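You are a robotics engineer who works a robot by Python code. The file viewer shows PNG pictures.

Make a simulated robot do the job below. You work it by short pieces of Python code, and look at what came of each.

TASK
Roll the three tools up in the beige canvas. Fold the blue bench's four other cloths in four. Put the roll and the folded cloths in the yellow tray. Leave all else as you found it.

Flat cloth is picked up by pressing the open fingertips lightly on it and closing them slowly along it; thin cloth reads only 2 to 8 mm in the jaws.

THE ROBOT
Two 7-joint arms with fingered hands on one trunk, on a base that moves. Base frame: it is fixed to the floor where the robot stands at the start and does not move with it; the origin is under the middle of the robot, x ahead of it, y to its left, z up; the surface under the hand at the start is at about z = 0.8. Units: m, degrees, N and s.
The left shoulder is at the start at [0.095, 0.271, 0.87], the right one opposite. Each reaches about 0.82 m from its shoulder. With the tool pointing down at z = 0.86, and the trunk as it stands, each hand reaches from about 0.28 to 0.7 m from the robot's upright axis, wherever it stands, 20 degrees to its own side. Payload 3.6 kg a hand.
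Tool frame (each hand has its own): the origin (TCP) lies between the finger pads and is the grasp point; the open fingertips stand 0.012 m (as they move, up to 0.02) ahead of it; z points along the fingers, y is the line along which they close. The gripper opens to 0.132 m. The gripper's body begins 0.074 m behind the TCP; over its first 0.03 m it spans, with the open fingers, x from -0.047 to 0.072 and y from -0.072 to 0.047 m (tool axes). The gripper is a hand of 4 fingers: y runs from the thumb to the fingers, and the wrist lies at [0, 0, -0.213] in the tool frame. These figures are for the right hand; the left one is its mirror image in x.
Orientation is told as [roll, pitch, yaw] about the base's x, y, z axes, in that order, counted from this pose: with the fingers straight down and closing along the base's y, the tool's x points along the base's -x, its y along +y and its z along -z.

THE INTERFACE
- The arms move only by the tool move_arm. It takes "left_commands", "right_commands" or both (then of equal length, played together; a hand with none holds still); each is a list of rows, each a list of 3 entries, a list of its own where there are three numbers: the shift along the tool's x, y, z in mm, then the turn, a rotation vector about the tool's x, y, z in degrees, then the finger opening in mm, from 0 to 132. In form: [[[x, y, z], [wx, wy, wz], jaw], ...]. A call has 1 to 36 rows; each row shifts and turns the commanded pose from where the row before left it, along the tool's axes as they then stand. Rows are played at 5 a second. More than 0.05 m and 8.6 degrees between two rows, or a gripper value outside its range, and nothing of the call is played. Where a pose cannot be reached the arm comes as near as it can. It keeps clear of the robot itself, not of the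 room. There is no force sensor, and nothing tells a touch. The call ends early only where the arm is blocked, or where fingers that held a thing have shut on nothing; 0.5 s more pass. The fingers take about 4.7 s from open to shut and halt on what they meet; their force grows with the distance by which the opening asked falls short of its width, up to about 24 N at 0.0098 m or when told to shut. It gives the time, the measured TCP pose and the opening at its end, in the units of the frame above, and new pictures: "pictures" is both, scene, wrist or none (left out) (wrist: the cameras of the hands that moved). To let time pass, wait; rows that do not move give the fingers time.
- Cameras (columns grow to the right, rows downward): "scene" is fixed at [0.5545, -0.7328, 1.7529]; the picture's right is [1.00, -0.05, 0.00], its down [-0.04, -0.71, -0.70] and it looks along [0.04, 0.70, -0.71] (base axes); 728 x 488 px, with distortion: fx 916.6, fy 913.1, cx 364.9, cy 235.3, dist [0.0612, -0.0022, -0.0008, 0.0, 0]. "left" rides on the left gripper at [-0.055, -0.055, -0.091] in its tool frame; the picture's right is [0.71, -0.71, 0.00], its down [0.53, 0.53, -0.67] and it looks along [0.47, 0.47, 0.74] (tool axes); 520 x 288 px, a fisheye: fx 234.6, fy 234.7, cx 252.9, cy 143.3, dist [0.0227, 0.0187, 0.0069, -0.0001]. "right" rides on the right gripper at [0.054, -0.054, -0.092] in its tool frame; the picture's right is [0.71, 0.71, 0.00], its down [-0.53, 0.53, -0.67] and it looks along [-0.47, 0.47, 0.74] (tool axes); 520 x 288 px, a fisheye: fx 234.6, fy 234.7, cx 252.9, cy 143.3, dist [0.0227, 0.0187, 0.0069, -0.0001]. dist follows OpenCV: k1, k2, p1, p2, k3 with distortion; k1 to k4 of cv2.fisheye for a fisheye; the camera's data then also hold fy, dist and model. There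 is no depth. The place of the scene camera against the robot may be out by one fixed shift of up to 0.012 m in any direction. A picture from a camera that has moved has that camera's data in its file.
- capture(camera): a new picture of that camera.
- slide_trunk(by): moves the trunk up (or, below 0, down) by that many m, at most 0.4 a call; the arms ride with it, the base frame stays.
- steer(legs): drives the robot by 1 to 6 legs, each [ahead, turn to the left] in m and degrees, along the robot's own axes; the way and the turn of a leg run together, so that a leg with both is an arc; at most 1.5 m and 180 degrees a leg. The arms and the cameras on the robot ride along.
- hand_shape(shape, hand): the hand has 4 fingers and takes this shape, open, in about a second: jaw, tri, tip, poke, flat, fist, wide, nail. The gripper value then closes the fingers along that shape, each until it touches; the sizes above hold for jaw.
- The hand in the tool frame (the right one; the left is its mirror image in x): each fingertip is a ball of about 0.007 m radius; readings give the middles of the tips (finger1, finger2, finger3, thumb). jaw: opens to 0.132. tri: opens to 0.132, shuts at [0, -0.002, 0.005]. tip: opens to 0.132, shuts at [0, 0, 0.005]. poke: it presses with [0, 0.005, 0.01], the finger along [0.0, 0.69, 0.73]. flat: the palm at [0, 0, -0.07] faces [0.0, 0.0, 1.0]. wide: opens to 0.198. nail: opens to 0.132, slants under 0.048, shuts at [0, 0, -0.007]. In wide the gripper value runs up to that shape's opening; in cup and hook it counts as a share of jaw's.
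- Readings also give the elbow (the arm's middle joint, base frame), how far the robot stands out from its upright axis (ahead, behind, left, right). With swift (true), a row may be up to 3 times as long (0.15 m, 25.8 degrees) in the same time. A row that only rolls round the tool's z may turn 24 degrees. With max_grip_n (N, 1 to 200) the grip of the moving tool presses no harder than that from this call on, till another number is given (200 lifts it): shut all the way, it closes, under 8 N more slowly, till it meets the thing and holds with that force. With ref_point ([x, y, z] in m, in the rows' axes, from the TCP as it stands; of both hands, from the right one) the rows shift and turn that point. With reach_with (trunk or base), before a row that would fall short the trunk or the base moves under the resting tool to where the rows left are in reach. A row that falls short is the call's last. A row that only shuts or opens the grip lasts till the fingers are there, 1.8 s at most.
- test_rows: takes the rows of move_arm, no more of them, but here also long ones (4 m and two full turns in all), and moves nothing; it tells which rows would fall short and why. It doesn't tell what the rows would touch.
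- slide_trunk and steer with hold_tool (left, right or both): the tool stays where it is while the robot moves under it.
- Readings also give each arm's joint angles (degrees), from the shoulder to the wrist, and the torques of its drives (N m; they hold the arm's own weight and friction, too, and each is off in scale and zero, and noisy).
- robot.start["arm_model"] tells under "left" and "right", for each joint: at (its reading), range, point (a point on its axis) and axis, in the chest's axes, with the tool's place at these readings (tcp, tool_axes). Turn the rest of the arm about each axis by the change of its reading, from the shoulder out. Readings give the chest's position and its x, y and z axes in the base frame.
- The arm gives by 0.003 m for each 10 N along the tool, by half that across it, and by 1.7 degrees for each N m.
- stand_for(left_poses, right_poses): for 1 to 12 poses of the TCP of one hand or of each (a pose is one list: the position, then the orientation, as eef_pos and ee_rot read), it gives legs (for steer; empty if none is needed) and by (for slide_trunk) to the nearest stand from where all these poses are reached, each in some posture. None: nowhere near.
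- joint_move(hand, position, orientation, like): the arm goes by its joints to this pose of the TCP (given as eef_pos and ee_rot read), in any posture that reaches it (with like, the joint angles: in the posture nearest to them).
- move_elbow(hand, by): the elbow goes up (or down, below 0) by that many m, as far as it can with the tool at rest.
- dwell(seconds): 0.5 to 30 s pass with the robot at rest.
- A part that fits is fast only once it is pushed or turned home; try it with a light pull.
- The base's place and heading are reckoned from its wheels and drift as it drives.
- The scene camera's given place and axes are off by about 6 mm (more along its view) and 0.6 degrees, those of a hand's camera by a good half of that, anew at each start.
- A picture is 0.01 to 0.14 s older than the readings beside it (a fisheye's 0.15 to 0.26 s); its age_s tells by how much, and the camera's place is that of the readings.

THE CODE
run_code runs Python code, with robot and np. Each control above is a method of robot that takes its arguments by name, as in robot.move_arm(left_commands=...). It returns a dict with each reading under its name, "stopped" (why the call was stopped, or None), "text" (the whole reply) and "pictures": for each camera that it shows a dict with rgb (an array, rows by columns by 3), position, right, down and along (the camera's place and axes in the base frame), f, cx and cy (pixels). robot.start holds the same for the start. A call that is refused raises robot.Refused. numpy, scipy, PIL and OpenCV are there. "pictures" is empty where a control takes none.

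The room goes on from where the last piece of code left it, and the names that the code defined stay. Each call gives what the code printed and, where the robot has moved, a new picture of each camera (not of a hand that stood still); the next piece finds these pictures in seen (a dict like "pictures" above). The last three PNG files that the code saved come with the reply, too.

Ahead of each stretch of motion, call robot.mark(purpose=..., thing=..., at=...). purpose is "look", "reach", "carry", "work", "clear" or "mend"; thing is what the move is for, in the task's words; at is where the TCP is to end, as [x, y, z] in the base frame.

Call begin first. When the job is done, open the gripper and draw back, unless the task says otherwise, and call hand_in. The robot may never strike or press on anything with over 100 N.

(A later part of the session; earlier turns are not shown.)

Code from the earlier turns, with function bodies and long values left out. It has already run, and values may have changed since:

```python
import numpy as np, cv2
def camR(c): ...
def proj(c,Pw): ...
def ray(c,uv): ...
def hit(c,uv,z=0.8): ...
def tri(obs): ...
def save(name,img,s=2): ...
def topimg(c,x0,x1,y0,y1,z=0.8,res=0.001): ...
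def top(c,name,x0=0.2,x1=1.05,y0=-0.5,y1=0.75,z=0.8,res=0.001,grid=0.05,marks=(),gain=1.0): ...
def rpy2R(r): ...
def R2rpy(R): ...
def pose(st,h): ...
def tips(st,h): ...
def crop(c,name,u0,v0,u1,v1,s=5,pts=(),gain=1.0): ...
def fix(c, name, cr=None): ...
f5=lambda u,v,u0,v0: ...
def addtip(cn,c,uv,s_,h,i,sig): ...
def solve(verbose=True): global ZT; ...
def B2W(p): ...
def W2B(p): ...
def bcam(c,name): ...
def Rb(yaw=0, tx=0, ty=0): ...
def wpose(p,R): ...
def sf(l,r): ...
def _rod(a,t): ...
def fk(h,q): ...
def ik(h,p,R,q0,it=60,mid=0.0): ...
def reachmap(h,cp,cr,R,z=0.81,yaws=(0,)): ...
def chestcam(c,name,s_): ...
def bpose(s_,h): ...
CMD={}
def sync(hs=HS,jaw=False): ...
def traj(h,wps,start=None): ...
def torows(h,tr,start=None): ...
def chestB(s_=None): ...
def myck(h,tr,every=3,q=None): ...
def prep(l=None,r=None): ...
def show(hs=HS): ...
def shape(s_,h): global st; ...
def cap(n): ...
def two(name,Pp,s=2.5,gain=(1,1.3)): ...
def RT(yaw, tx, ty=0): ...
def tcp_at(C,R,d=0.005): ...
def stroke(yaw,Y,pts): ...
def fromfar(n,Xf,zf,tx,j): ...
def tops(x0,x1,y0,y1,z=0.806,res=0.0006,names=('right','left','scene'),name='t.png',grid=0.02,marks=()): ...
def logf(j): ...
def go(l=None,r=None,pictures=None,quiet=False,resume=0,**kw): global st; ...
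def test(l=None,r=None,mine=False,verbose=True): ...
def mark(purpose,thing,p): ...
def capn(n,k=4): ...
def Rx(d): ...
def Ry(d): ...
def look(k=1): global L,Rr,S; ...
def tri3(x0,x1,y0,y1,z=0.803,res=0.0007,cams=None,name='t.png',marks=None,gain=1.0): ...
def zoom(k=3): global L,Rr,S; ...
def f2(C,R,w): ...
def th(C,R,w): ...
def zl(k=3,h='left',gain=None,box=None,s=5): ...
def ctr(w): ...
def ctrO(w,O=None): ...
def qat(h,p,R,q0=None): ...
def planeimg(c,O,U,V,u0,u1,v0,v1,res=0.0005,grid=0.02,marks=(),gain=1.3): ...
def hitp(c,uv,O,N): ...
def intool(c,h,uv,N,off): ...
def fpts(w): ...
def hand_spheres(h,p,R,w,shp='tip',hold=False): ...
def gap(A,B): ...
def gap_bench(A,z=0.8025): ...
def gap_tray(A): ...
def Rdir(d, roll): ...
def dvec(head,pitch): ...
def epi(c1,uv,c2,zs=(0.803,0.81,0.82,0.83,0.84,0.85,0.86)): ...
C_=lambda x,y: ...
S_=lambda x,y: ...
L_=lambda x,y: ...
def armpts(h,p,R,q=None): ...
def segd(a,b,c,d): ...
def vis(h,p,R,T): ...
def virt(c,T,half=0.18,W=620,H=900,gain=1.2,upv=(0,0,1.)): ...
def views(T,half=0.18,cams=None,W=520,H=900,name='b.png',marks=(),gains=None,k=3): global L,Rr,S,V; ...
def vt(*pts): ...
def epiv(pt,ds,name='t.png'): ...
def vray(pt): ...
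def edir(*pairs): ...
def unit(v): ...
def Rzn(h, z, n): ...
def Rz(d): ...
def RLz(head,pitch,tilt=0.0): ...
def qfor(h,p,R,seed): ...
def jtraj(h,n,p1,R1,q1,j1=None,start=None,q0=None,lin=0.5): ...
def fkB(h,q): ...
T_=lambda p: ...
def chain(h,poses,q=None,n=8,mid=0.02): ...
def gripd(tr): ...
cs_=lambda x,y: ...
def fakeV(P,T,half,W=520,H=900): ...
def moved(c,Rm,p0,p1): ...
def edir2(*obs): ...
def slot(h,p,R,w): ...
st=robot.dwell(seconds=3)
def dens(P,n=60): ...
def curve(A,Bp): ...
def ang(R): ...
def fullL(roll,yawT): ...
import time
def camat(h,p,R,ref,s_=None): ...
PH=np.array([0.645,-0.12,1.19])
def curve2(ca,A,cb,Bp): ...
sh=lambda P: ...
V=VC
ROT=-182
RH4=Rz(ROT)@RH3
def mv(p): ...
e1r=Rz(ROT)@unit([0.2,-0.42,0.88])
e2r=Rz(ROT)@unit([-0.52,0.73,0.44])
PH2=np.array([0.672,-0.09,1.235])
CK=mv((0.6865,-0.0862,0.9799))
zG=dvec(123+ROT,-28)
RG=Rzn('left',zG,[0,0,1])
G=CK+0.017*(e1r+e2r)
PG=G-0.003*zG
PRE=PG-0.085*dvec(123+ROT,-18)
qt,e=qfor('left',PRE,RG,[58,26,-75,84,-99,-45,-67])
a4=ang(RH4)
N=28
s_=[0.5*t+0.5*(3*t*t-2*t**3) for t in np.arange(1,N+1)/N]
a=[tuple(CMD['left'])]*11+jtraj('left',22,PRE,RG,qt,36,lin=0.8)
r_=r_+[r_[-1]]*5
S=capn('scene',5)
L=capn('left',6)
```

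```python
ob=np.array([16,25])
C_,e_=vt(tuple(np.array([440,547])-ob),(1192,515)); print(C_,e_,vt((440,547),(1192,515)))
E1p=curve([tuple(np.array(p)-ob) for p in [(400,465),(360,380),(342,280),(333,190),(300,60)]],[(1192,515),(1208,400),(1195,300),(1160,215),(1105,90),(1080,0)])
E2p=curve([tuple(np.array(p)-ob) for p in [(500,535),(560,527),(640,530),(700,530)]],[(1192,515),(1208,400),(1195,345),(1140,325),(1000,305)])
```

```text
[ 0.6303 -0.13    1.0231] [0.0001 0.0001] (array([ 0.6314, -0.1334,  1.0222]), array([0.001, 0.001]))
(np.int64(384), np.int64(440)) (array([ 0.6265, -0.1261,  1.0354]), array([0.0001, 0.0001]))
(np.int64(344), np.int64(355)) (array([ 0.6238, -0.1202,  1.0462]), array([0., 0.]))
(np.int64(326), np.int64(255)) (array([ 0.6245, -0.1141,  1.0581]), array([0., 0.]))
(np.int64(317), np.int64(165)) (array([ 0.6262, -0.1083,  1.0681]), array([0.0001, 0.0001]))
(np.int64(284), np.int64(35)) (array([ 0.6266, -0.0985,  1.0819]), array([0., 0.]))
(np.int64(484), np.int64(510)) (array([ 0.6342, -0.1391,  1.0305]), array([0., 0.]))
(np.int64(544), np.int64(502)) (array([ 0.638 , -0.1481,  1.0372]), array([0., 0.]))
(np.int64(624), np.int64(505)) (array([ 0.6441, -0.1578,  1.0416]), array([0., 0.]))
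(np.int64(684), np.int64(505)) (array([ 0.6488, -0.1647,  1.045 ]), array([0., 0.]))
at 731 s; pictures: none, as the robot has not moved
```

```python
e1r=unit([-0.25,0.38,0.89]); e2r=unit([0.32,-0.75,0.58]); CK=np.array([0.6303,-0.130,1.0231])
zG=dvec(-62,-28); RG=Rzn('left',zG,[0,0,1]); G=CK+0.016*(e1r+e2r)+0.0012*np.array([0.883,0.469,0]); PG=G-0.003*zG-[0,0,0.0015]
wl=[(4,PG-0.04*dvec(-62,-22),RG,36),(4,PG,RG,34)]
assert 'every row is in reach' in test(l=wl)
mark('reach','red cloth',PG)
go(l=wl)
views(tuple(G),half=0.06,H=700,W=780,cams=(capn('scene',3),capn('left',3)),gains=(1.9,1.7),marks=[CK,PG])
```

```text
left rows 8 max step 14.6 mm 0.9 deg
every row is in reach
left fingertips at the last pose, as now bent (base frame): [[0.643, 0.129, 1.063], [0.657, 0.118, 1.032], [0.633, 0.09, 1.032], [0.62, 0.102, 1.063]]
t 733.5
left p [ 0.6305 -0.1334  1.0454] err mm [-0.7 -0.4  1.7] deg [-0.2 -0.2  0.1] w 0.0339 jaw q [  53.   18.  -64.   90. -104.  -28.  -71.] tau [12.68, 0.56, 5.15, 2.66, -0.1, -0.45, 0.02]
at 733 s; pictures: scene, left, b.png
```

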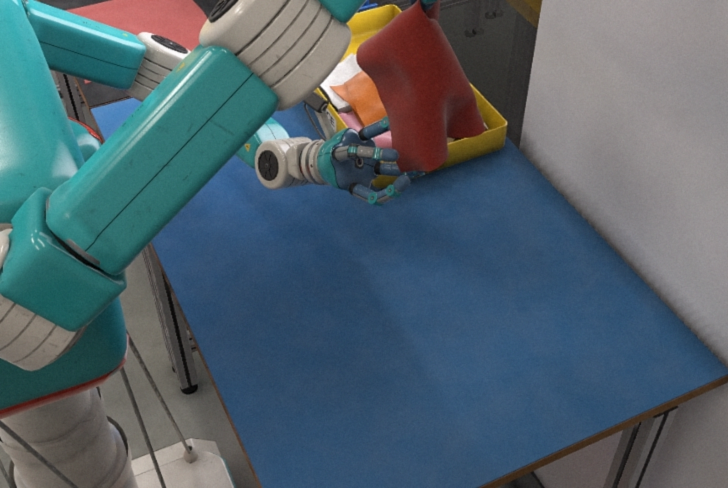

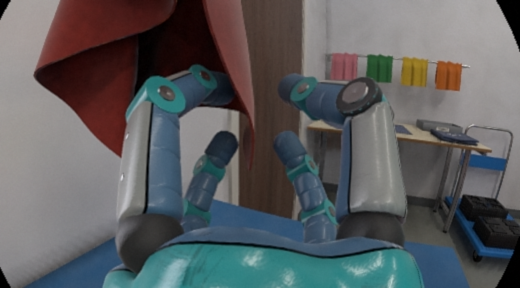

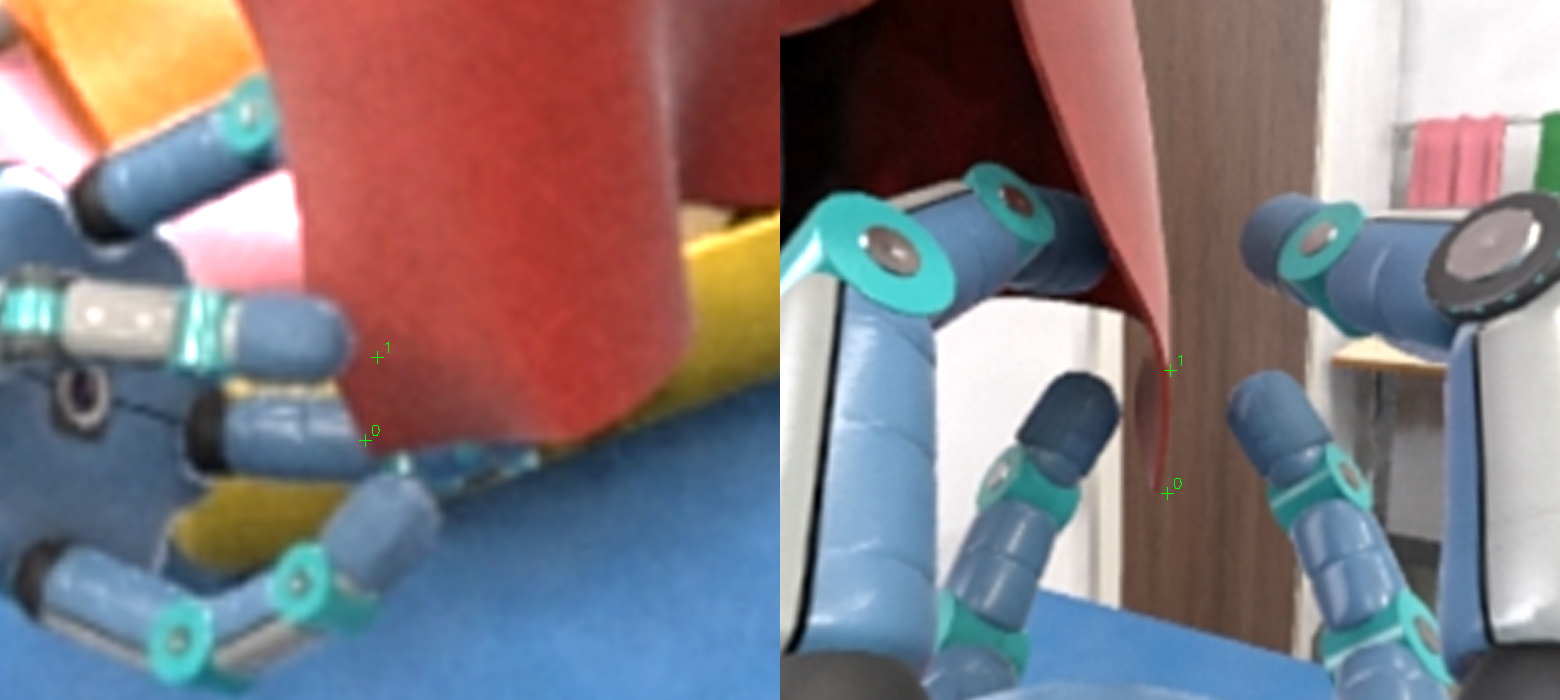

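```python
print(st['t']); show(['left'])
go(l=[(1,None,None,0)],max_grip_n=24)
views(tuple(G),half=0.06,H=700,W=780,cams=(capn('scene',3),capn('left',3)),gains=(1.9,1.7),marks=[CK,PG])
```

```text
733.5
left p [ 0.6305 -0.1334  1.0454] err mm [-0.7 -0.4  1.7] deg [-0.2 -0.2  0.1] w 0.0339 jaw q [  53.   18.  -64.   90. -104.  -28.  -71.] tau [12.68, 0.56, 5.15, 2.66, -0.1, -0.45, 0.02]
t 735.8
left p [ 0.6306 -0.1331  1.0453] err mm [-0.7 -0.1  1.6] deg [-0.2 -0.2  0.1] w 0.0 jaw q [  53.   18.  -64.   90. -104.  -28.  -71.] tau [12.97, 0.51, 5.14, 2.33, -0.14, -0.49, 0.05]
at 737 s; pictures: scene, left, b.png
```

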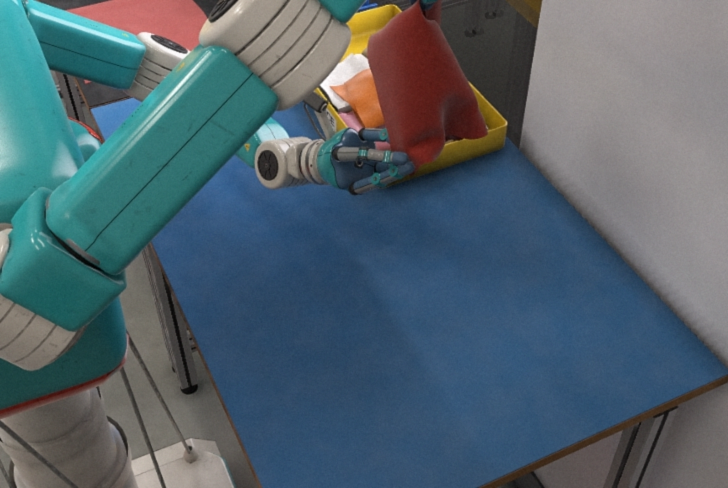

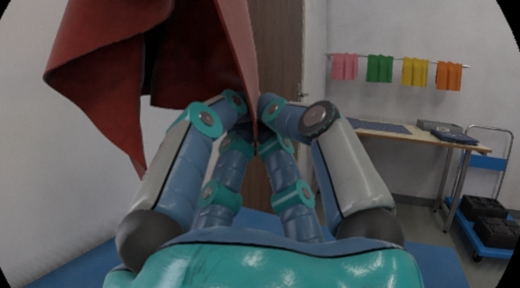

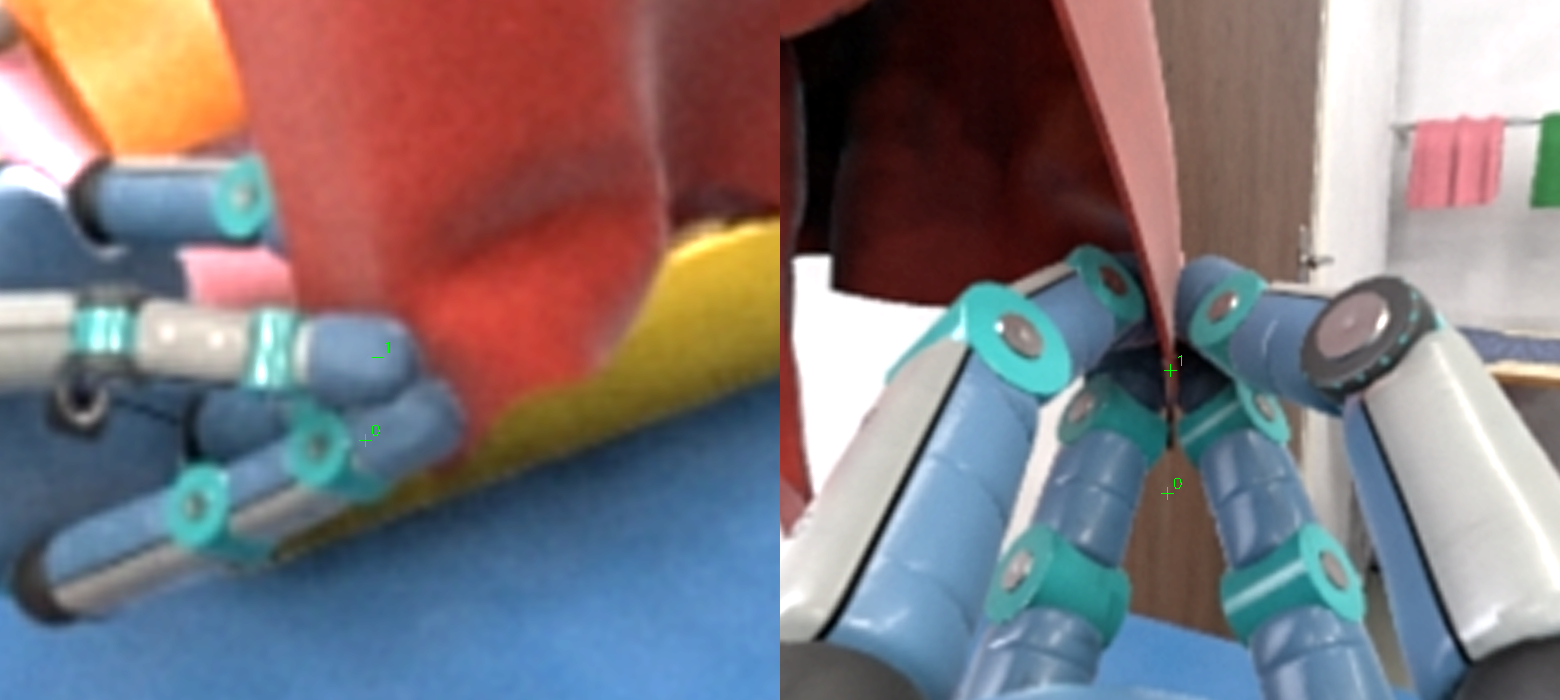

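```python
PL=np.array([0.60,0.025,1.15]); RL=Rb(-45,8,-22)
q1,e=qfor('left',PL,RL,[133,53,-108,99,-39,48,-80])
a=jtraj('left',24,PL,RL,q1,0,lin=0.8)
r_=traj('right',[(12,(0.655,-0.15,1.205),Rb(-80,0,18),0),(12,(0.61,-0.14,1.11),Rb(-55,3,30),0)])
t_=test(l=a,r=r_)
def camS_(A): return (A[0][-1:],np.array([0.026]))
for i in range(0,24,1):
    A=hand_spheres('left',a[i][0],a[i][1],0,'jaw'); Bq=hand_spheres('right',r_[i][0],r_[i][1],0,'jaw'); Bo=hand_spheres('right',r_[i][0],r_[i][1],132,'tip')
    print(i,np.round(a[i][0],3),np.round(r_[i][0],3),'d %.3f'%np.linalg.norm(a[i][0]-r_[i][0]),'bench %.3f other %.3f cams %.3f %.3f open %.3f'%(gap_bench(A),gap(A,Bq),gap(camS_(A),Bq),gap(A,camS_(Bq)),gap(A,Bo)))
```

```text
left rows 24 max step 11.5 mm 5.8 deg
right rows 24 max step 11.2 mm 2.6 deg
every row is in reach
left fingertips at the last pose, as now bent (base frame): [[0.555, 0.243, 1.148], [0.552, 0.251, 1.141], [0.544, 0.247, 1.14], [0.545, 0.239, 1.146]]
right fingertips at the last pose, as now bent (base frame): [[0.609, 0.106, 1.109], [0.621, 0.107, 1.106], [0.622, 0.1, 1.1], [0.613, 0.096, 1.101]]
0 [ 0.631 -0.131  1.046] [ 0.671 -0.093  1.234] d 0.196 bench 0.091 other 0.162 cams 0.158 0.224 open 0.142
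1 [ 0.63  -0.129  1.048] [ 0.67  -0.098  1.232] d 0.191 bench 0.103 other 0.156 cams 0.151 0.214 open 0.136
2 [ 0.629 -0.127  1.05 ] [ 0.669 -0.104  1.23 ] d 0.186 bench 0.118 other 0.149 cams 0.144 0.204 open 0.129
3 [ 0.628 -0.123  1.053] [ 0.668 -0.11   1.228] d 0.181 bench 0.135 other 0.142 cams 0.137 0.194 open 0.123
4 [ 0.626 -0.119  1.055] [ 0.667 -0.117  1.226] d 0.176 bench 0.155 other 0.136 cams 0.131 0.183 open 0.118
5 [ 0.625 -0.115  1.058] [ 0.666 -0.124  1.224] d 0.171 bench 0.176 other 0.130 cams 0.126 0.172 open 0.114
6 [ 0.624 -0.109  1.061] [ 0.664 -0.13   1.221] d 0.166 bench 0.199 other 0.124 cams 0.120 0.161 open 0.111
7 [ 0.623 -0.103  1.065] [ 0.662 -0.137  1.218] d 0.162 bench 0.222 other 0.119 cams 0.116 0.151 open 0.099
8 [ 0.622 -0.096  1.069] [ 0.661 -0.142  1.215] d 0.159 bench 0.230 other 0.115 cams 0.112 0.142 open 0.087
9 [ 0.621 -0.088  1.073] [ 0.659 -0.146  1.212] d 0.156 bench 0.238 other 0.111 cams 0.108 0.132 open 0.075
10 [ 0.62  -0.08   1.077] [ 0.657 -0.149  1.209] d 0.153 bench 0.246 other 0.107 cams 0.101 0.123 open 0.064
11 [ 0.62  -0.071  1.082] [ 0.655 -0.15   1.205] d 0.151 bench 0.255 other 0.101 cams 0.094 0.114 open 0.054
12 [ 0.619 -0.061  1.087] [ 0.653 -0.15   1.2  ] d 0.147 bench 0.265 other 0.093 cams 0.086 0.105 open 0.043
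13 [ 0.618 -0.052  1.093] [ 0.649 -0.149  1.194] d 0.143 bench 0.274 other 0.086 cams 0.079 0.097 open 0.032
14 [ 0.617 -0.042  1.099] [ 0.645 -0.149  1.186] d 0.140 bench 0.283 other 0.081 cams 0.074 0.090 open 0.024
15 [ 0.615 -0.033  1.106] [ 0.641 -0.148  1.176] d 0.138 bench 0.290 other 0.079 cams 0.072 0.086 open 0.020
16 [ 0.614 -0.023  1.112] [ 0.636 -0.147  1.167] d 0.137 bench 0.296 other 0.079 cams 0.072 0.086 open 0.024
17 [ 0.612 -0.014  1.118] [ 0.632 -0.146  1.157] d 0.138 bench 0.303 other 0.083 cams 0.076 0.088 open 0.033
18 [ 0.61  -0.006  1.125] [ 0.627 -0.144  1.147] d 0.141 bench 0.310 other 0.089 cams 0.082 0.094 open 0.046
19 [0.608 0.002 1.131] [ 0.623 -0.143  1.137] d 0.146 bench 0.316 other 0.097 cams 0.090 0.103 open 0.050
20 [0.606 0.009 1.137] [ 0.618 -0.142  1.128] d 0.152 bench 0.322 other 0.105 cams 0.098 0.112 open 0.055
21 [0.604 0.015 1.142] [ 0.615 -0.141  1.12 ] d 0.158 bench 0.327 other 0.113 cams 0.106 0.122 open 0.063
22 [0.602 0.021 1.146] [ 0.612 -0.14   1.114] d 0.164 bench 0.332 other 0.119 cams 0.112 0.132 open 0.071
23 [0.6   0.025 1.15 ] [ 0.61 -0.14  1.11] d 0.170 bench 0.335 other 0.124 cams 0.117 0.140 open 0.079
at 737 s; pictures: scene
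```

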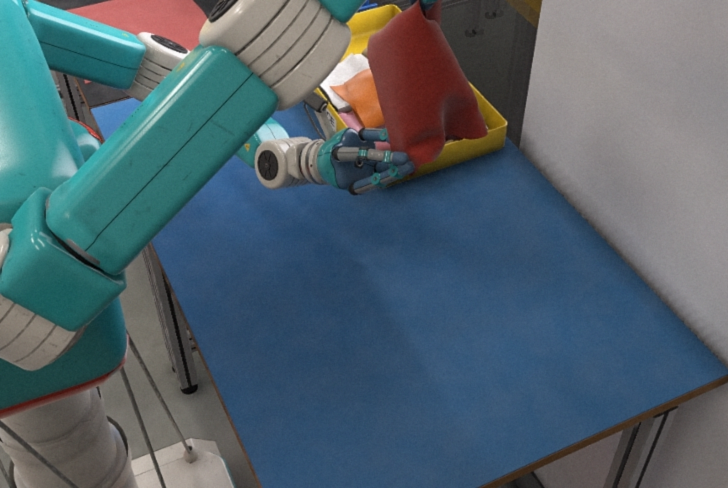

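```python
mark('work','red cloth',PL)
go(l=a,r=r_)
views((0.60,-0.05,1.07),half=0.15,H=750,k=1,gains=(1.5,1.5,1.7))
```

```text
t 741.8
left p [0.6001 0.0249 1.1518] err mm [ 0.1 -0.1  1.8] deg [-0.2 -0.1 -0.1] w 0.0 jaw q [108.  47. -68.  93. -68.  79. -62.] tau [14.79, 3.25, 5.6, -2.8, -0.03, -0.15, 0.03]
right p [ 0.6102 -0.1405  1.1106] err mm [ 0.2 -0.5  0.6] deg [-0.2 -0.  -0.2] w 0.0 jaw q [115.  66. -94. 100. 134. -61.  14.] tau [12.85, 2.31, 4.97, -1.66, 0.05, 0.05, -0.16]
at 743 s; pictures: scene, right, left, b.png
```

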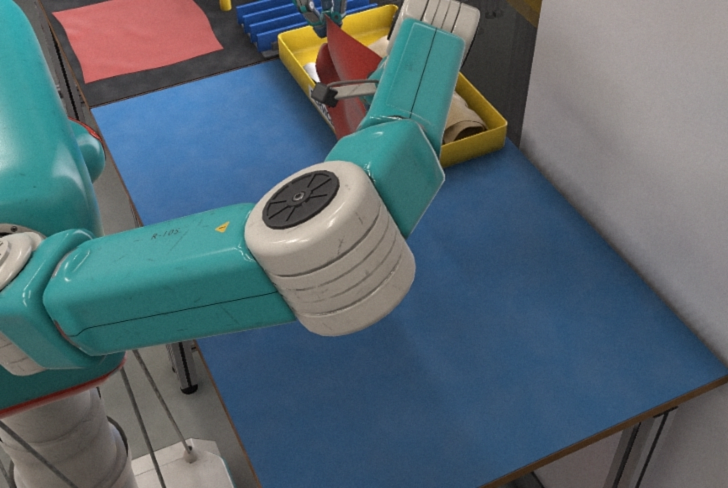

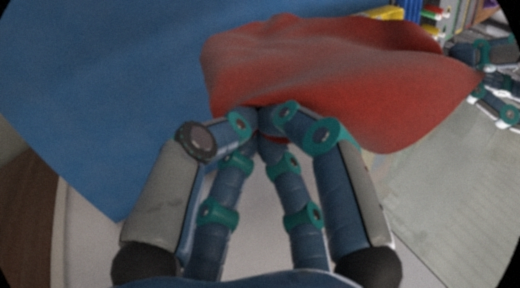

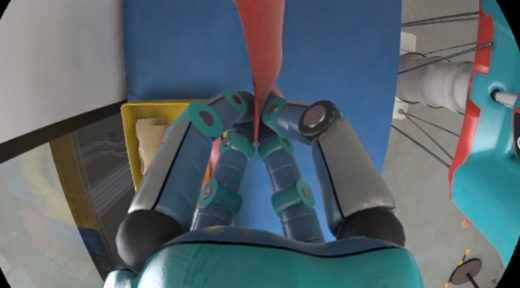

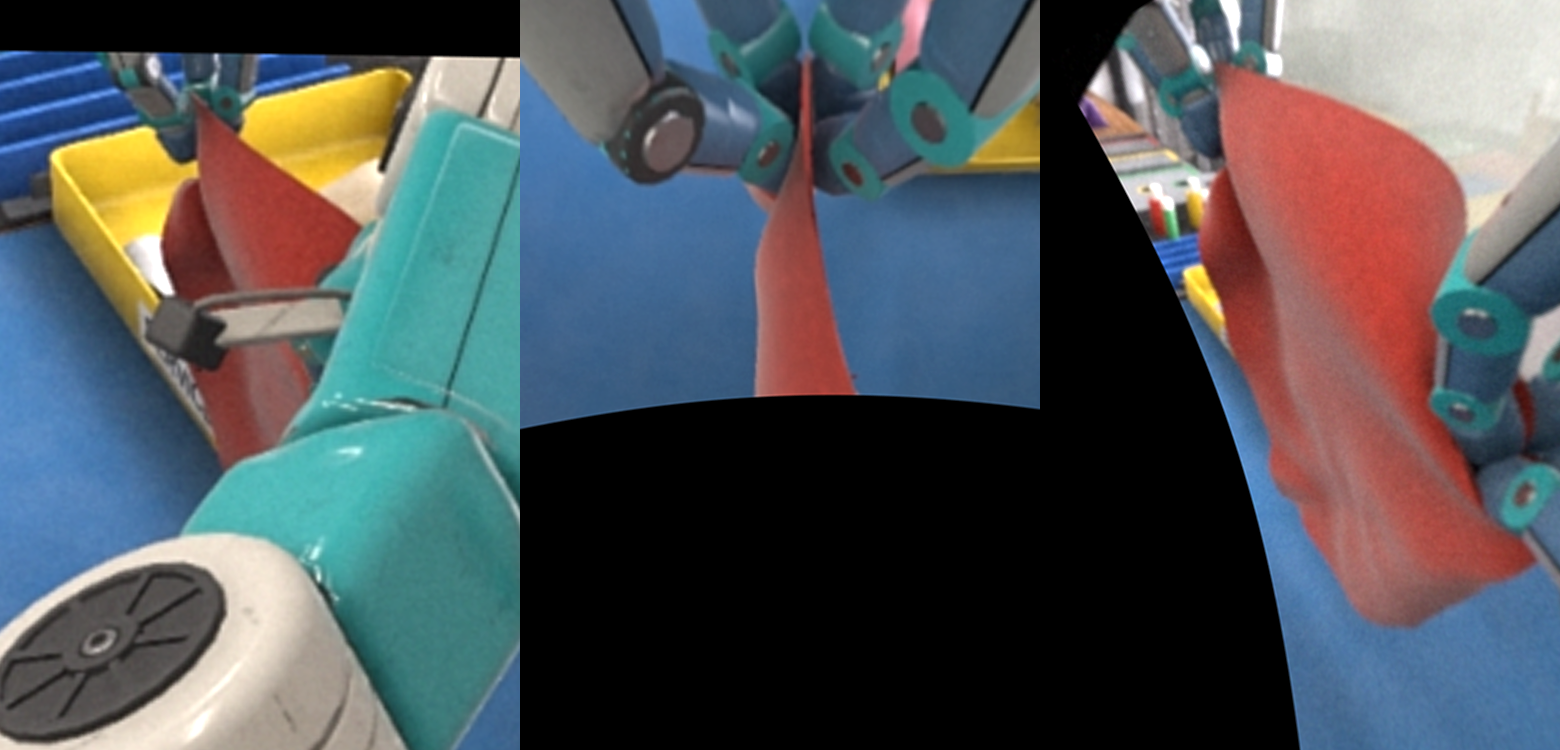

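```python
w1=[(4,(0.608,-0.135,1.085),Rb(-48,3,34),22),(4,(0.603,-0.175,1.085),Rb(-32,3,38),44)]
assert 'every row is in reach' in test(r=w1)
w2=[(8,(0.592,-0.19,1.045),Rb(20,3,52),88),(10,(0.582,-0.17,0.995),Rdir(dvec(82,18),0),40)]
t2=traj('right',w1)+traj('right',w2,start=[np.array(w1[-1][1]),w1[-1][2],132]); assert 'every row is in reach' in test(r=t2)
A=hand_spheres('left',PL,RL,0,'jaw'); print(min(gap(A,hand_spheres('right',p,R,j,'tip')) for p,R,j in t2),min(gap_bench(hand_spheres('right',p,R,j,'tip')) for p,R,j in t2))
mark('clear','red cloth',w1[-1][1])
go(r=w1,quiet=True)
mark('reach','red cloth',w2[-1][1])
shape('tip','right')
go(r=w2)
time.sleep(2)
views((0.60,-0.01,0.99),half=0.19,H=850,k=1,gains=(1.5,1.5,1.7))
```

```text
right rows 8 max step 13.6 mm 4.5 deg
every row is in reach
right fingertips at the last pose, as now bent (base frame): [[0.615, 0.068, 1.083], [0.625, 0.073, 1.084], [0.628, 0.068, 1.077], [0.622, 0.062, 1.075]]
right rows 26 max step 13.6 mm 7.4 deg
every row is in reach
right fingertips at the last pose, as now bent (base frame): [[0.603, 0.063, 0.985], [0.596, 0.065, 0.993], [0.602, 0.07, 0.997], [0.61, 0.07, 0.993]]
0.08172421281469261 0.0969797273850398
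right tip 0.1254 [[0.0894, -0.0004, -0.0039], [0.0002, 0.0709, 0.0058], [-0.0926, -0.0004, -0.0066], [0.0001, -0.0708, 0.0061]]
t 750.5
right p [ 0.5824 -0.1706  0.9951] err mm [ 0.4 -0.6  0.1] deg [ 0.1 -0.2  0.1] w 0.0403 tip q [  39.   69.  -39.  113.  134.  -41. -154.] tau [10.79, 8.4, 5.6, 1.89, 0.26, 0.34, -0.1]
at 751 s; pictures: scene, right, b.png
```

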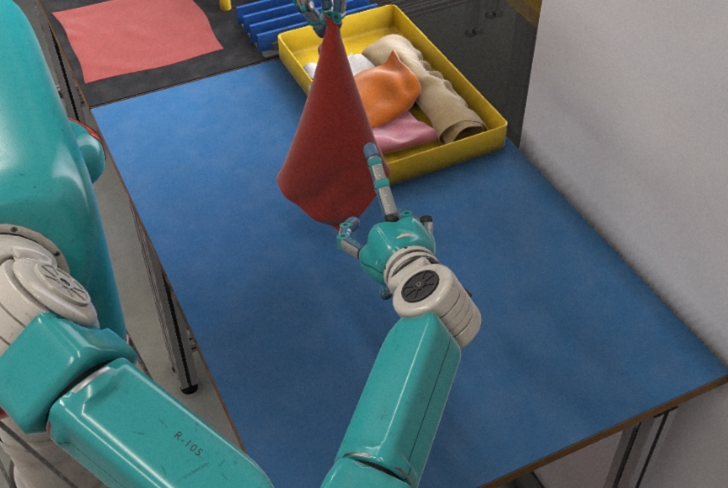

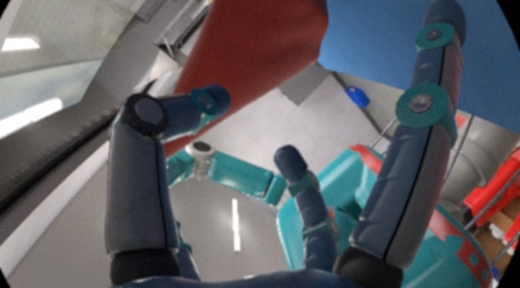

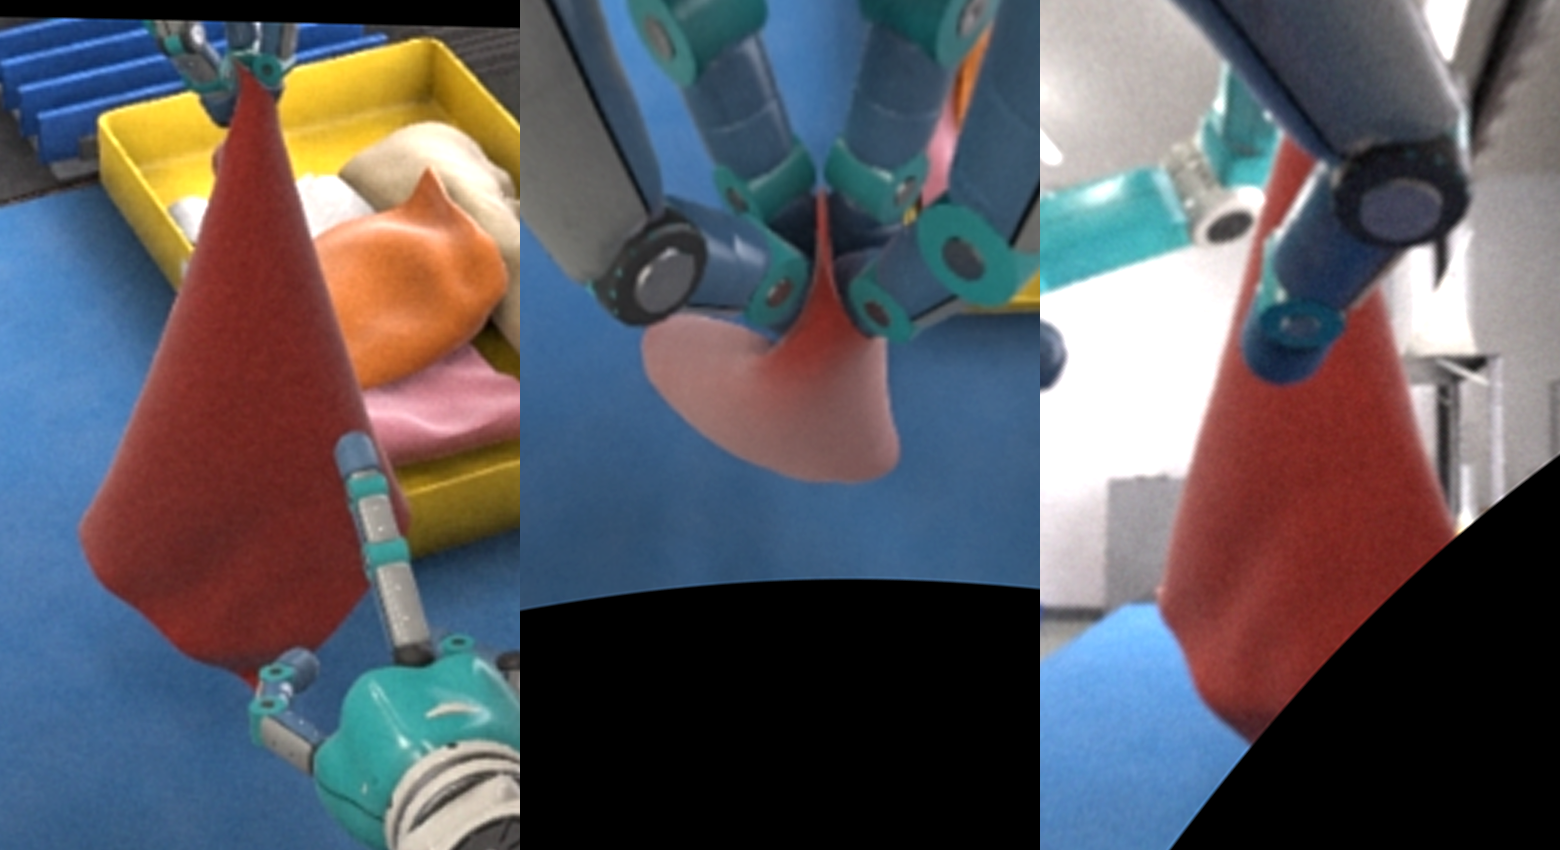

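```python
PL2=np.array([0.61,0.015,1.16]); RL2=Rb(-128,42,0)
print('diag',np.round(RL2@(RG.T@unit(e1r+e2r)),2),'e1',np.round(RL2@(RG.T@e1r),2),'now diag',np.round(RL@(RG.T@unit(e1r+e2r)),2))
wl=[(18,PL2,RL2,0)]
t_=test(l=wl,mine=True)
Bq=hand_spheres('right',*CMD['right'],'tip'); print(min(gap(hand_spheres('left',p,R,0,'jaw'),Bq) for p,R,j in traj('left',wl)))
```

```text
diag [-0.11 -0.02 -0.99] e1 [-0.73 -0.08 -0.68] now diag [-0.   -0.94 -0.34]
left rows 18 max step 1.2 mm 6.2 deg
l 0 [0.6   0.025 1.15 ] [109.  47. -69.  93. -68.  79. -66.] elbow [0.46 0.36 1.28] 
l 3 [0.602 0.023 1.152] [114.  44. -74.  92. -70.  81. -77.] elbow [0.46 0.34 1.3 ] 
l 6 [0.604 0.021 1.154] [119.  42. -78.  92. -73.  82. -89.] elbow [0.45 0.32 1.32] 
l 9 [0.606 0.019 1.156] [ 123.   41.  -82.   95.  -78.   82. -100.] elbow [0.44 0.31 1.34] 
l 12 [0.608 0.017 1.158] [ 126.   40.  -84.   99.  -84.   81. -110.] elbow [0.44 0.3  1.35] 
l 15 [0.609 0.016 1.159] [ 128.   40.  -87.  104.  -91.   80. -119.] elbow [0.43 0.3  1.35] 
l 17 [0.61  0.015 1.16 ] [ 129.   40.  -88.  107.  -95.   79. -123.] elbow [0.43 0.3  1.36] 
every row is in reach
left fingertips at the last pose, as now bent (base frame): [[0.563, 0.237, 1.153], [0.571, 0.242, 1.158], [0.566, 0.25, 1.157], [0.558, 0.246, 1.153]]
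0.14051053559393367
at 751 s; pictures: scene
```

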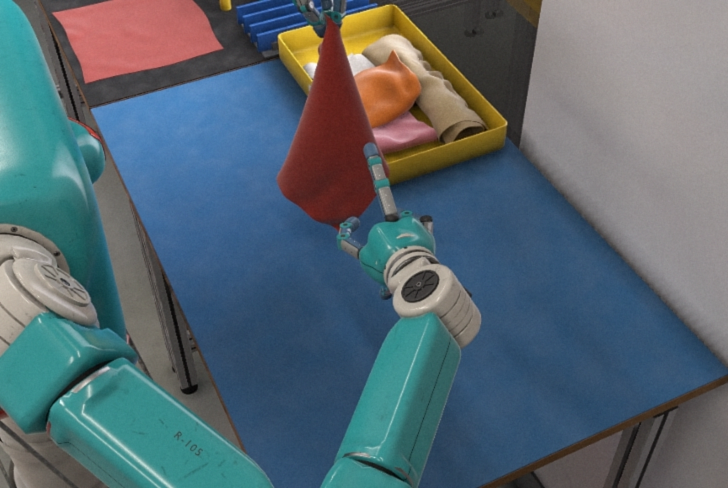

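```python
mark('work','red cloth',PL2)
go(l=wl)
time.sleep(2)
views((0.60,0.0,0.99),half=0.19,H=850,k=1,gains=(1.6,1.5,1.7))
```

```text
t 754.7
left p [0.6097 0.0151 1.1614] err mm [-0.3  0.1  1.4] deg [ 0.2 -0.2 -0.2] w 0.0 jaw q [ 121.   39.  -78.  107.  -99.   87. -124.] tau [12.79, 4.04, 4.85, -3.68, -0.47, 0.11, -0.01]
at 758 s; pictures: scene, left, b.png
```

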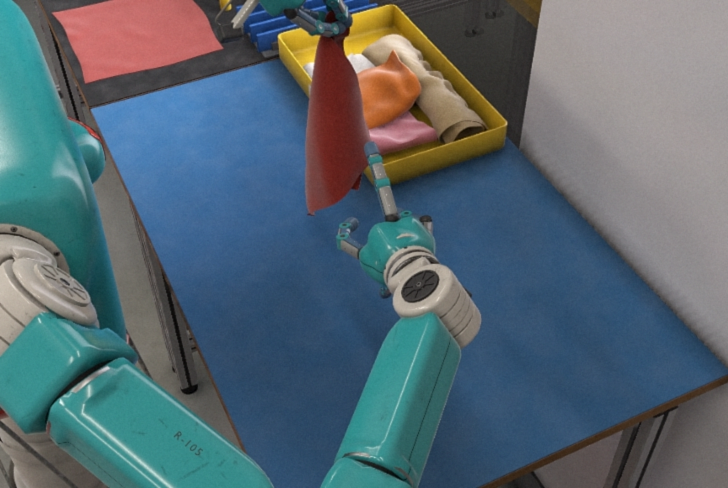

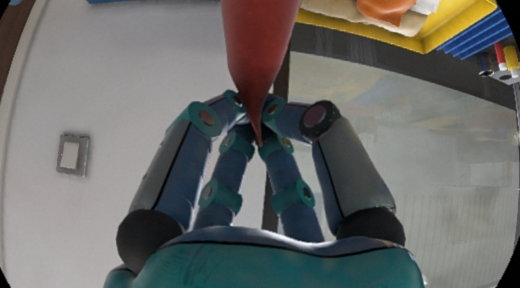

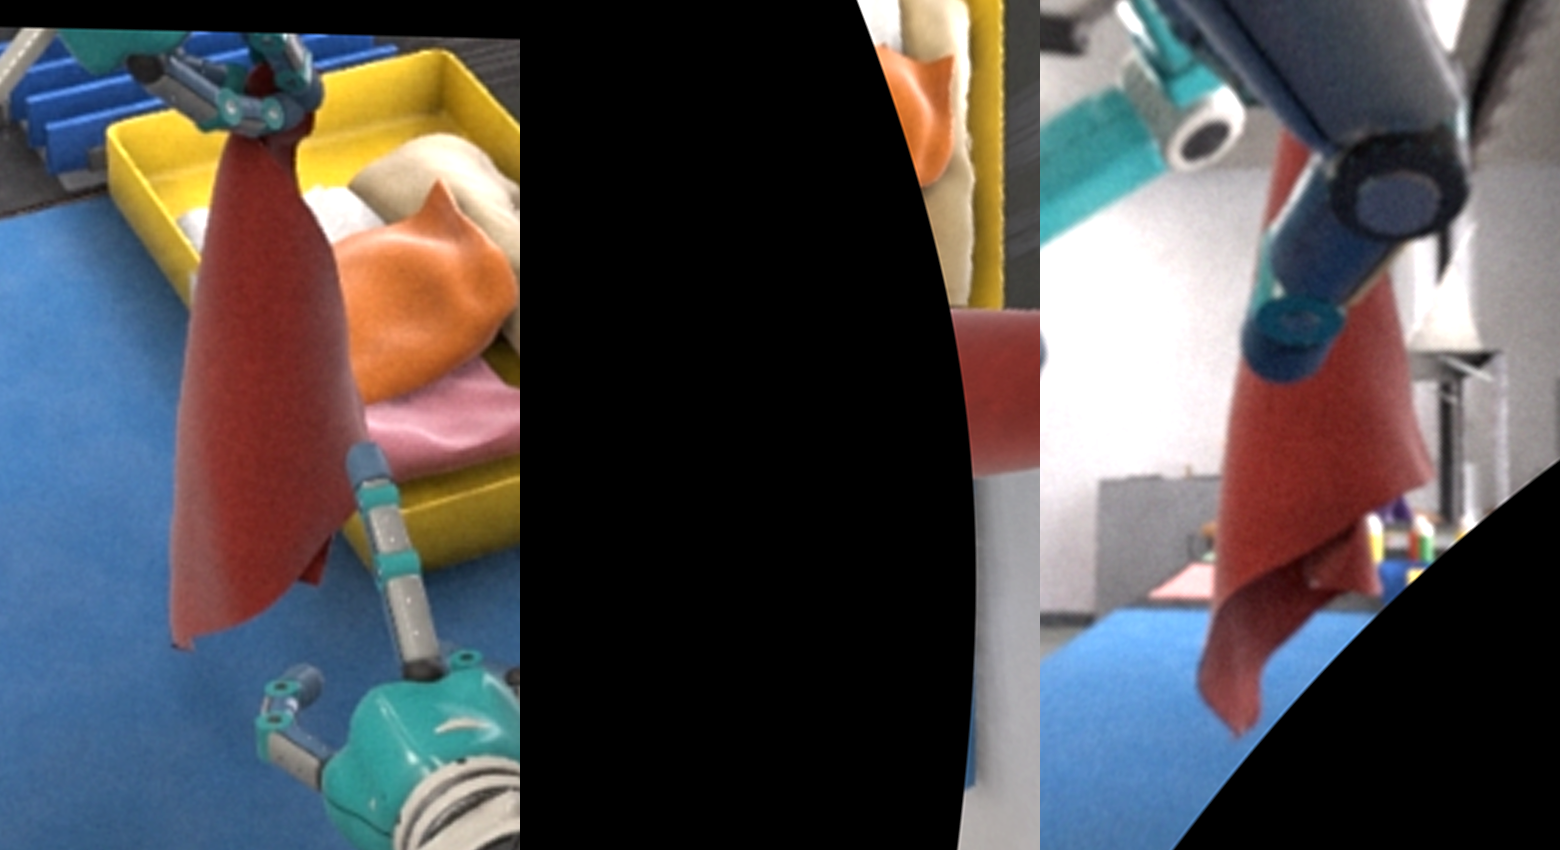

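```python
S=capn('scene',5); Rr=capn('right',6)
views((0.62,-0.01,0.96),half=0.12,H=900,W=780,cams=(S,Rr),gains=(2.0,1.8))
```

```text
at 758 s; pictures: b.png
```

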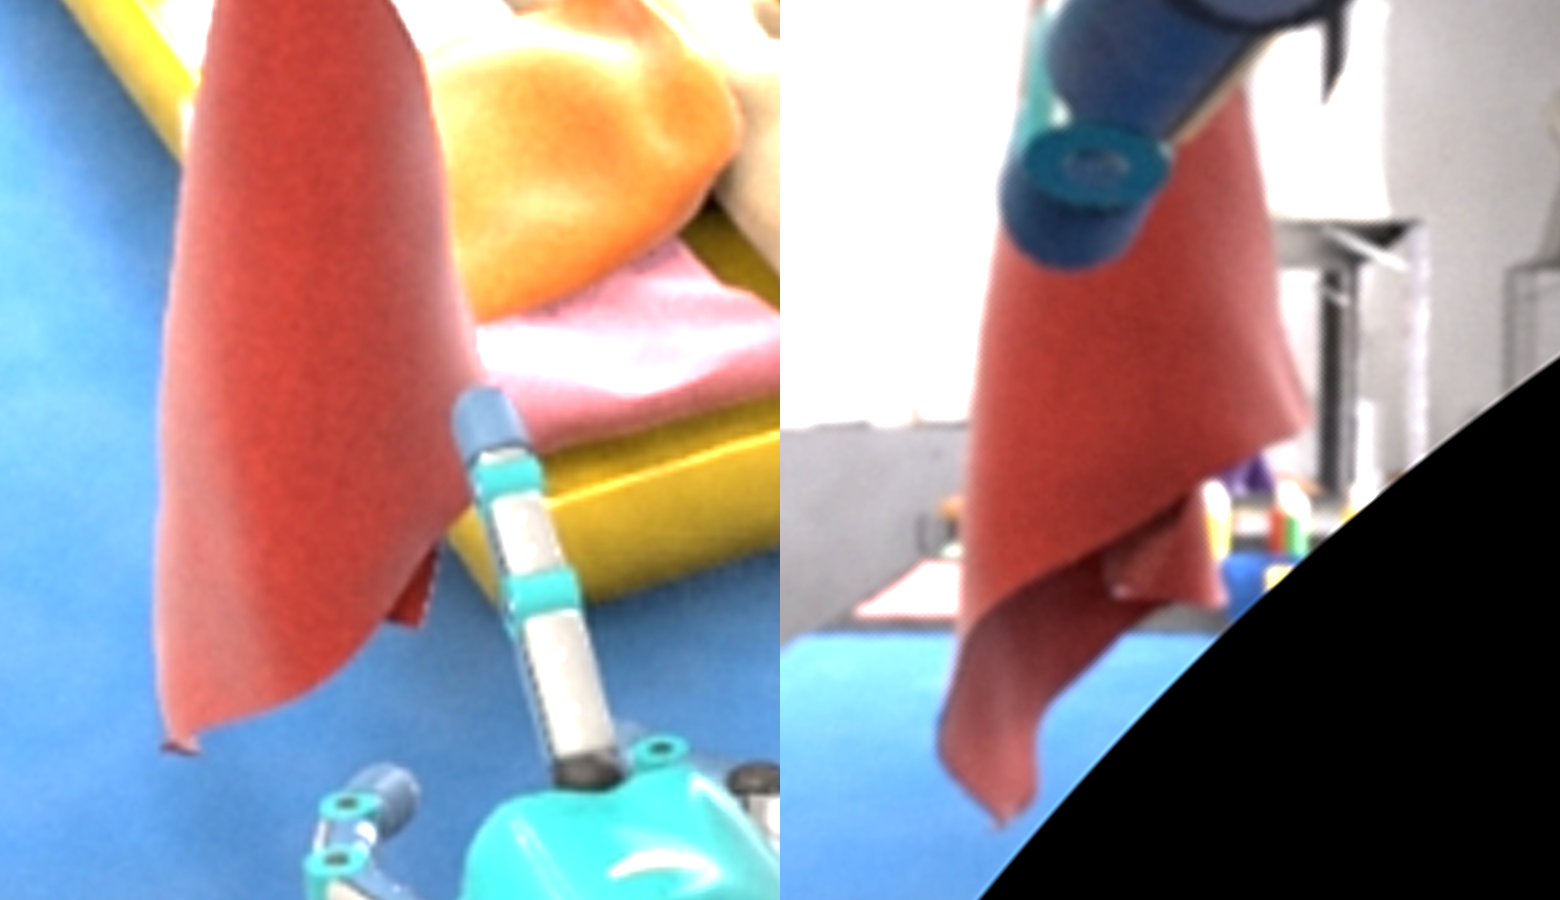

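```python
ob=np.array([7,11])
f_=lambda P:[tuple((np.array(p)-ob).tolist()) for p in P]
print('bottom'); EB=curve([(1250,450),(1215,475),(1185,497),(1140,527),(1090,555),(1040,582),(1000,605)],f_([(500,440),(470,505),(440,540),(385,620),(320,685),(250,715),(195,735)]))
print('side'); EV=curve(f_([(425,80),(445,190),(455,270),(478,365)]),[(1245,90),(1262,200),(1282,330),(1307,428)])
print('tip',vt(*f_([(190,755)]),(1002,828)))
for b_ in [(1225,603),(1115,595)]:
    p_,e_=vt(*f_([(420,627)]),b_); print('inner',p_,e_,np.linalg.norm(p_-PL2))
o_,d_=vray((1307,428))
for Y in (-0.05,-0.03,-0.01,0.01,0.03): p_=o_+d_*(Y-o_[1])/d_[1]; print(np.round(p_,3),np.round(proj(V[0],p_)+ob),round(np.linalg.norm(p_-PL2),3))
```

```text
bottom
(1250, 450) (array([ 0.6405, -0.0228,  0.9607]), array([0.0002, 0.0002]))
(1215, 475) (array([ 0.6312, -0.03  ,  0.9547]), array([0., 0.]))
(1185, 497) (array([ 0.6239, -0.0317,  0.9495]), array([0.0002, 0.0002]))
(1140, 527) (array([ 0.613 , -0.0369,  0.9427]), array([0.0001, 0.0001]))
(1090, 555) (array([ 0.6016, -0.0435,  0.937 ]), array([0.0002, 0.0002]))
(1040, 582) (array([ 0.5899, -0.0464,  0.9309]), array([0.0001, 0.0001]))
(1000, 605) (array([ 0.5813, -0.0485,  0.9262]), array([0.0002, 0.0002]))
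side
(418, 69) (array([0.6442, 0.0268, 1.0533]), array([0., 0.]))
(438, 179) (array([0.6502, 0.0266, 1.0159]), array([0., 0.]))
(448, 259) (array([0.6608, 0.0428, 0.9744]), array([0., 0.]))
(471, 354) (array([0.6573, 0.0143, 0.9644]), array([0.0025, 0.0025]))
tip (array([0.5692, 0.0209, 0.8442]), array([0.0004, 0.0004]))
inner [ 0.6266 -0.0265  0.9184] [0.0082 0.0082] 0.24569975579963438
inner [ 0.6097 -0.0435  0.929 ] [0.0029 0.0029] 0.2382925512893761
[ 0.651 -0.05   0.967] [568. 500.] 0.208
[ 0.654 -0.03   0.966] [544. 454.] 0.204
[ 0.656 -0.01   0.966] [521. 409.] 0.201
[0.659 0.01  0.965] [499. 365.] 0.201
[0.662 0.03  0.965] [477. 323.] 0.202
at 758 s; pictures: none, as the robot has not moved
```

```python
PL3=np.array([0.625,0.02,1.165]); RL3=Rb(100,3,-18)
wl=[(10,(0.615,0.018,1.162),Rb(-60,22,-4),0),(12,(0.62,0.02,1.164),Rb(28,8,-12),0),(11,PL3,RL3,0)]
t_=test(l=wl,mine=True); assert 'every row is in reach' in t_
print(min(gap(hand_spheres('left',p,R,0,'jaw'),Bq) for p,R,j in traj('left',wl)))
print([round(np.degrees(np.arccos(-(R@(RG.T@unit(e1r+e2r)))[2]))) for p,R,j in traj('left',wl)])
```

```text
left rows 33 max step 0.7 mm 7.8 deg
l 0 [0.61  0.015 1.16 ] [ 123.   39.  -80.  105.  -97.   86. -119.] elbow [0.44 0.3  1.33] 
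l 3 [0.612 0.016 1.161] [ 125.   39.  -83.   99.  -88.   84. -105.] elbow [0.44 0.3  1.34] 
l 6 [0.613 0.017 1.161] [125.  39. -84.  94. -81.  83. -89.] elbow [0.44 0.3  1.34] 
l 9 [0.615 0.018 1.162] [124.  40. -84.  91. -75.  81. -73.] elbow [0.44 0.3  1.34] 
l 12 [0.616 0.019 1.163] [125.  39. -86.  86. -69.  82. -55.] elbow [0.44 0.3  1.34] 
l 15 [0.618 0.019 1.163] [125.  39. -87.  83. -64.  82. -37.] elbow [0.44 0.3  1.34] 
l 18 [0.619 0.02  1.164] [124.  39. -87.  81. -60.  81. -18.] elbow [0.44 0.3  1.34] 
l 21 [0.62  0.02  1.164] [123.  41. -87.  80. -57.  79.   2.] elbow [0.44 0.31 1.34] 
l 24 [0.621 0.02  1.164] [123.  41. -88.  78. -54.  80.  21.] elbow [0.44 0.31 1.33] 
l 27 [0.623 0.02  1.165] [123.  41. -89.  77. -52.  79.  40.] elbow [0.44 0.31 1.33] 
l 30 [0.624 0.02  1.165] [122.  41. -89.  77. -50.  78.  58.] elbow [0.45 0.31 1.33] 
l 32 [0.625 0.02  1.165] [122.  42. -88.  77. -50.  78.  68.] elbow [0.45 0.32 1.33] 
every row is in reach
left fingertips at the last pose, as now bent (base frame): [[0.569, 0.256, 1.158], [0.567, 0.245, 1.157], [0.576, 0.244, 1.159], [0.578, 0.254, 1.16]]
0.13983166374233627
[9, 13, 17, 21, 26, 30, 35, 40, 44, 48, 51, 53, 55, 57, 58, 59, 60, 61, 61, 61, 61, 61, 59, 58, 56, 54, 51, 49, 47, 45, 42, 40, 39]
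at 758 s; pictures: scene
```

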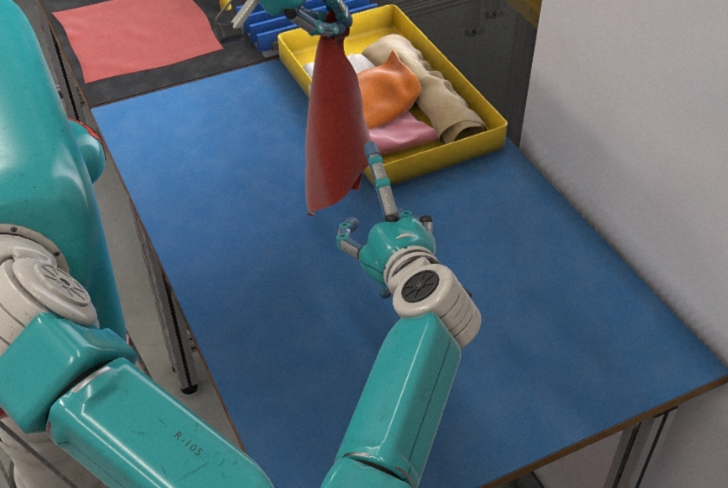

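```python
mark('work','red cloth',PL3)
go(l=wl)
time.sleep(2)
views((0.62,0.01,0.99),half=0.19,H=850,k=1,gains=(1.7,1.5,1.8))
```

```text
t 765.2
left p [0.6249 0.019  1.1669] err mm [-0.1 -1.   1.9] deg [-0.1 -0.1 -0.1] w 0.0 jaw q [118.  42. -82.  77. -55.  81.  71.] tau [15.07, 3.32, 4.96, -3.48, 0.0, -0.15, 0.08]
at 767 s; pictures: scene, left, b.png
```

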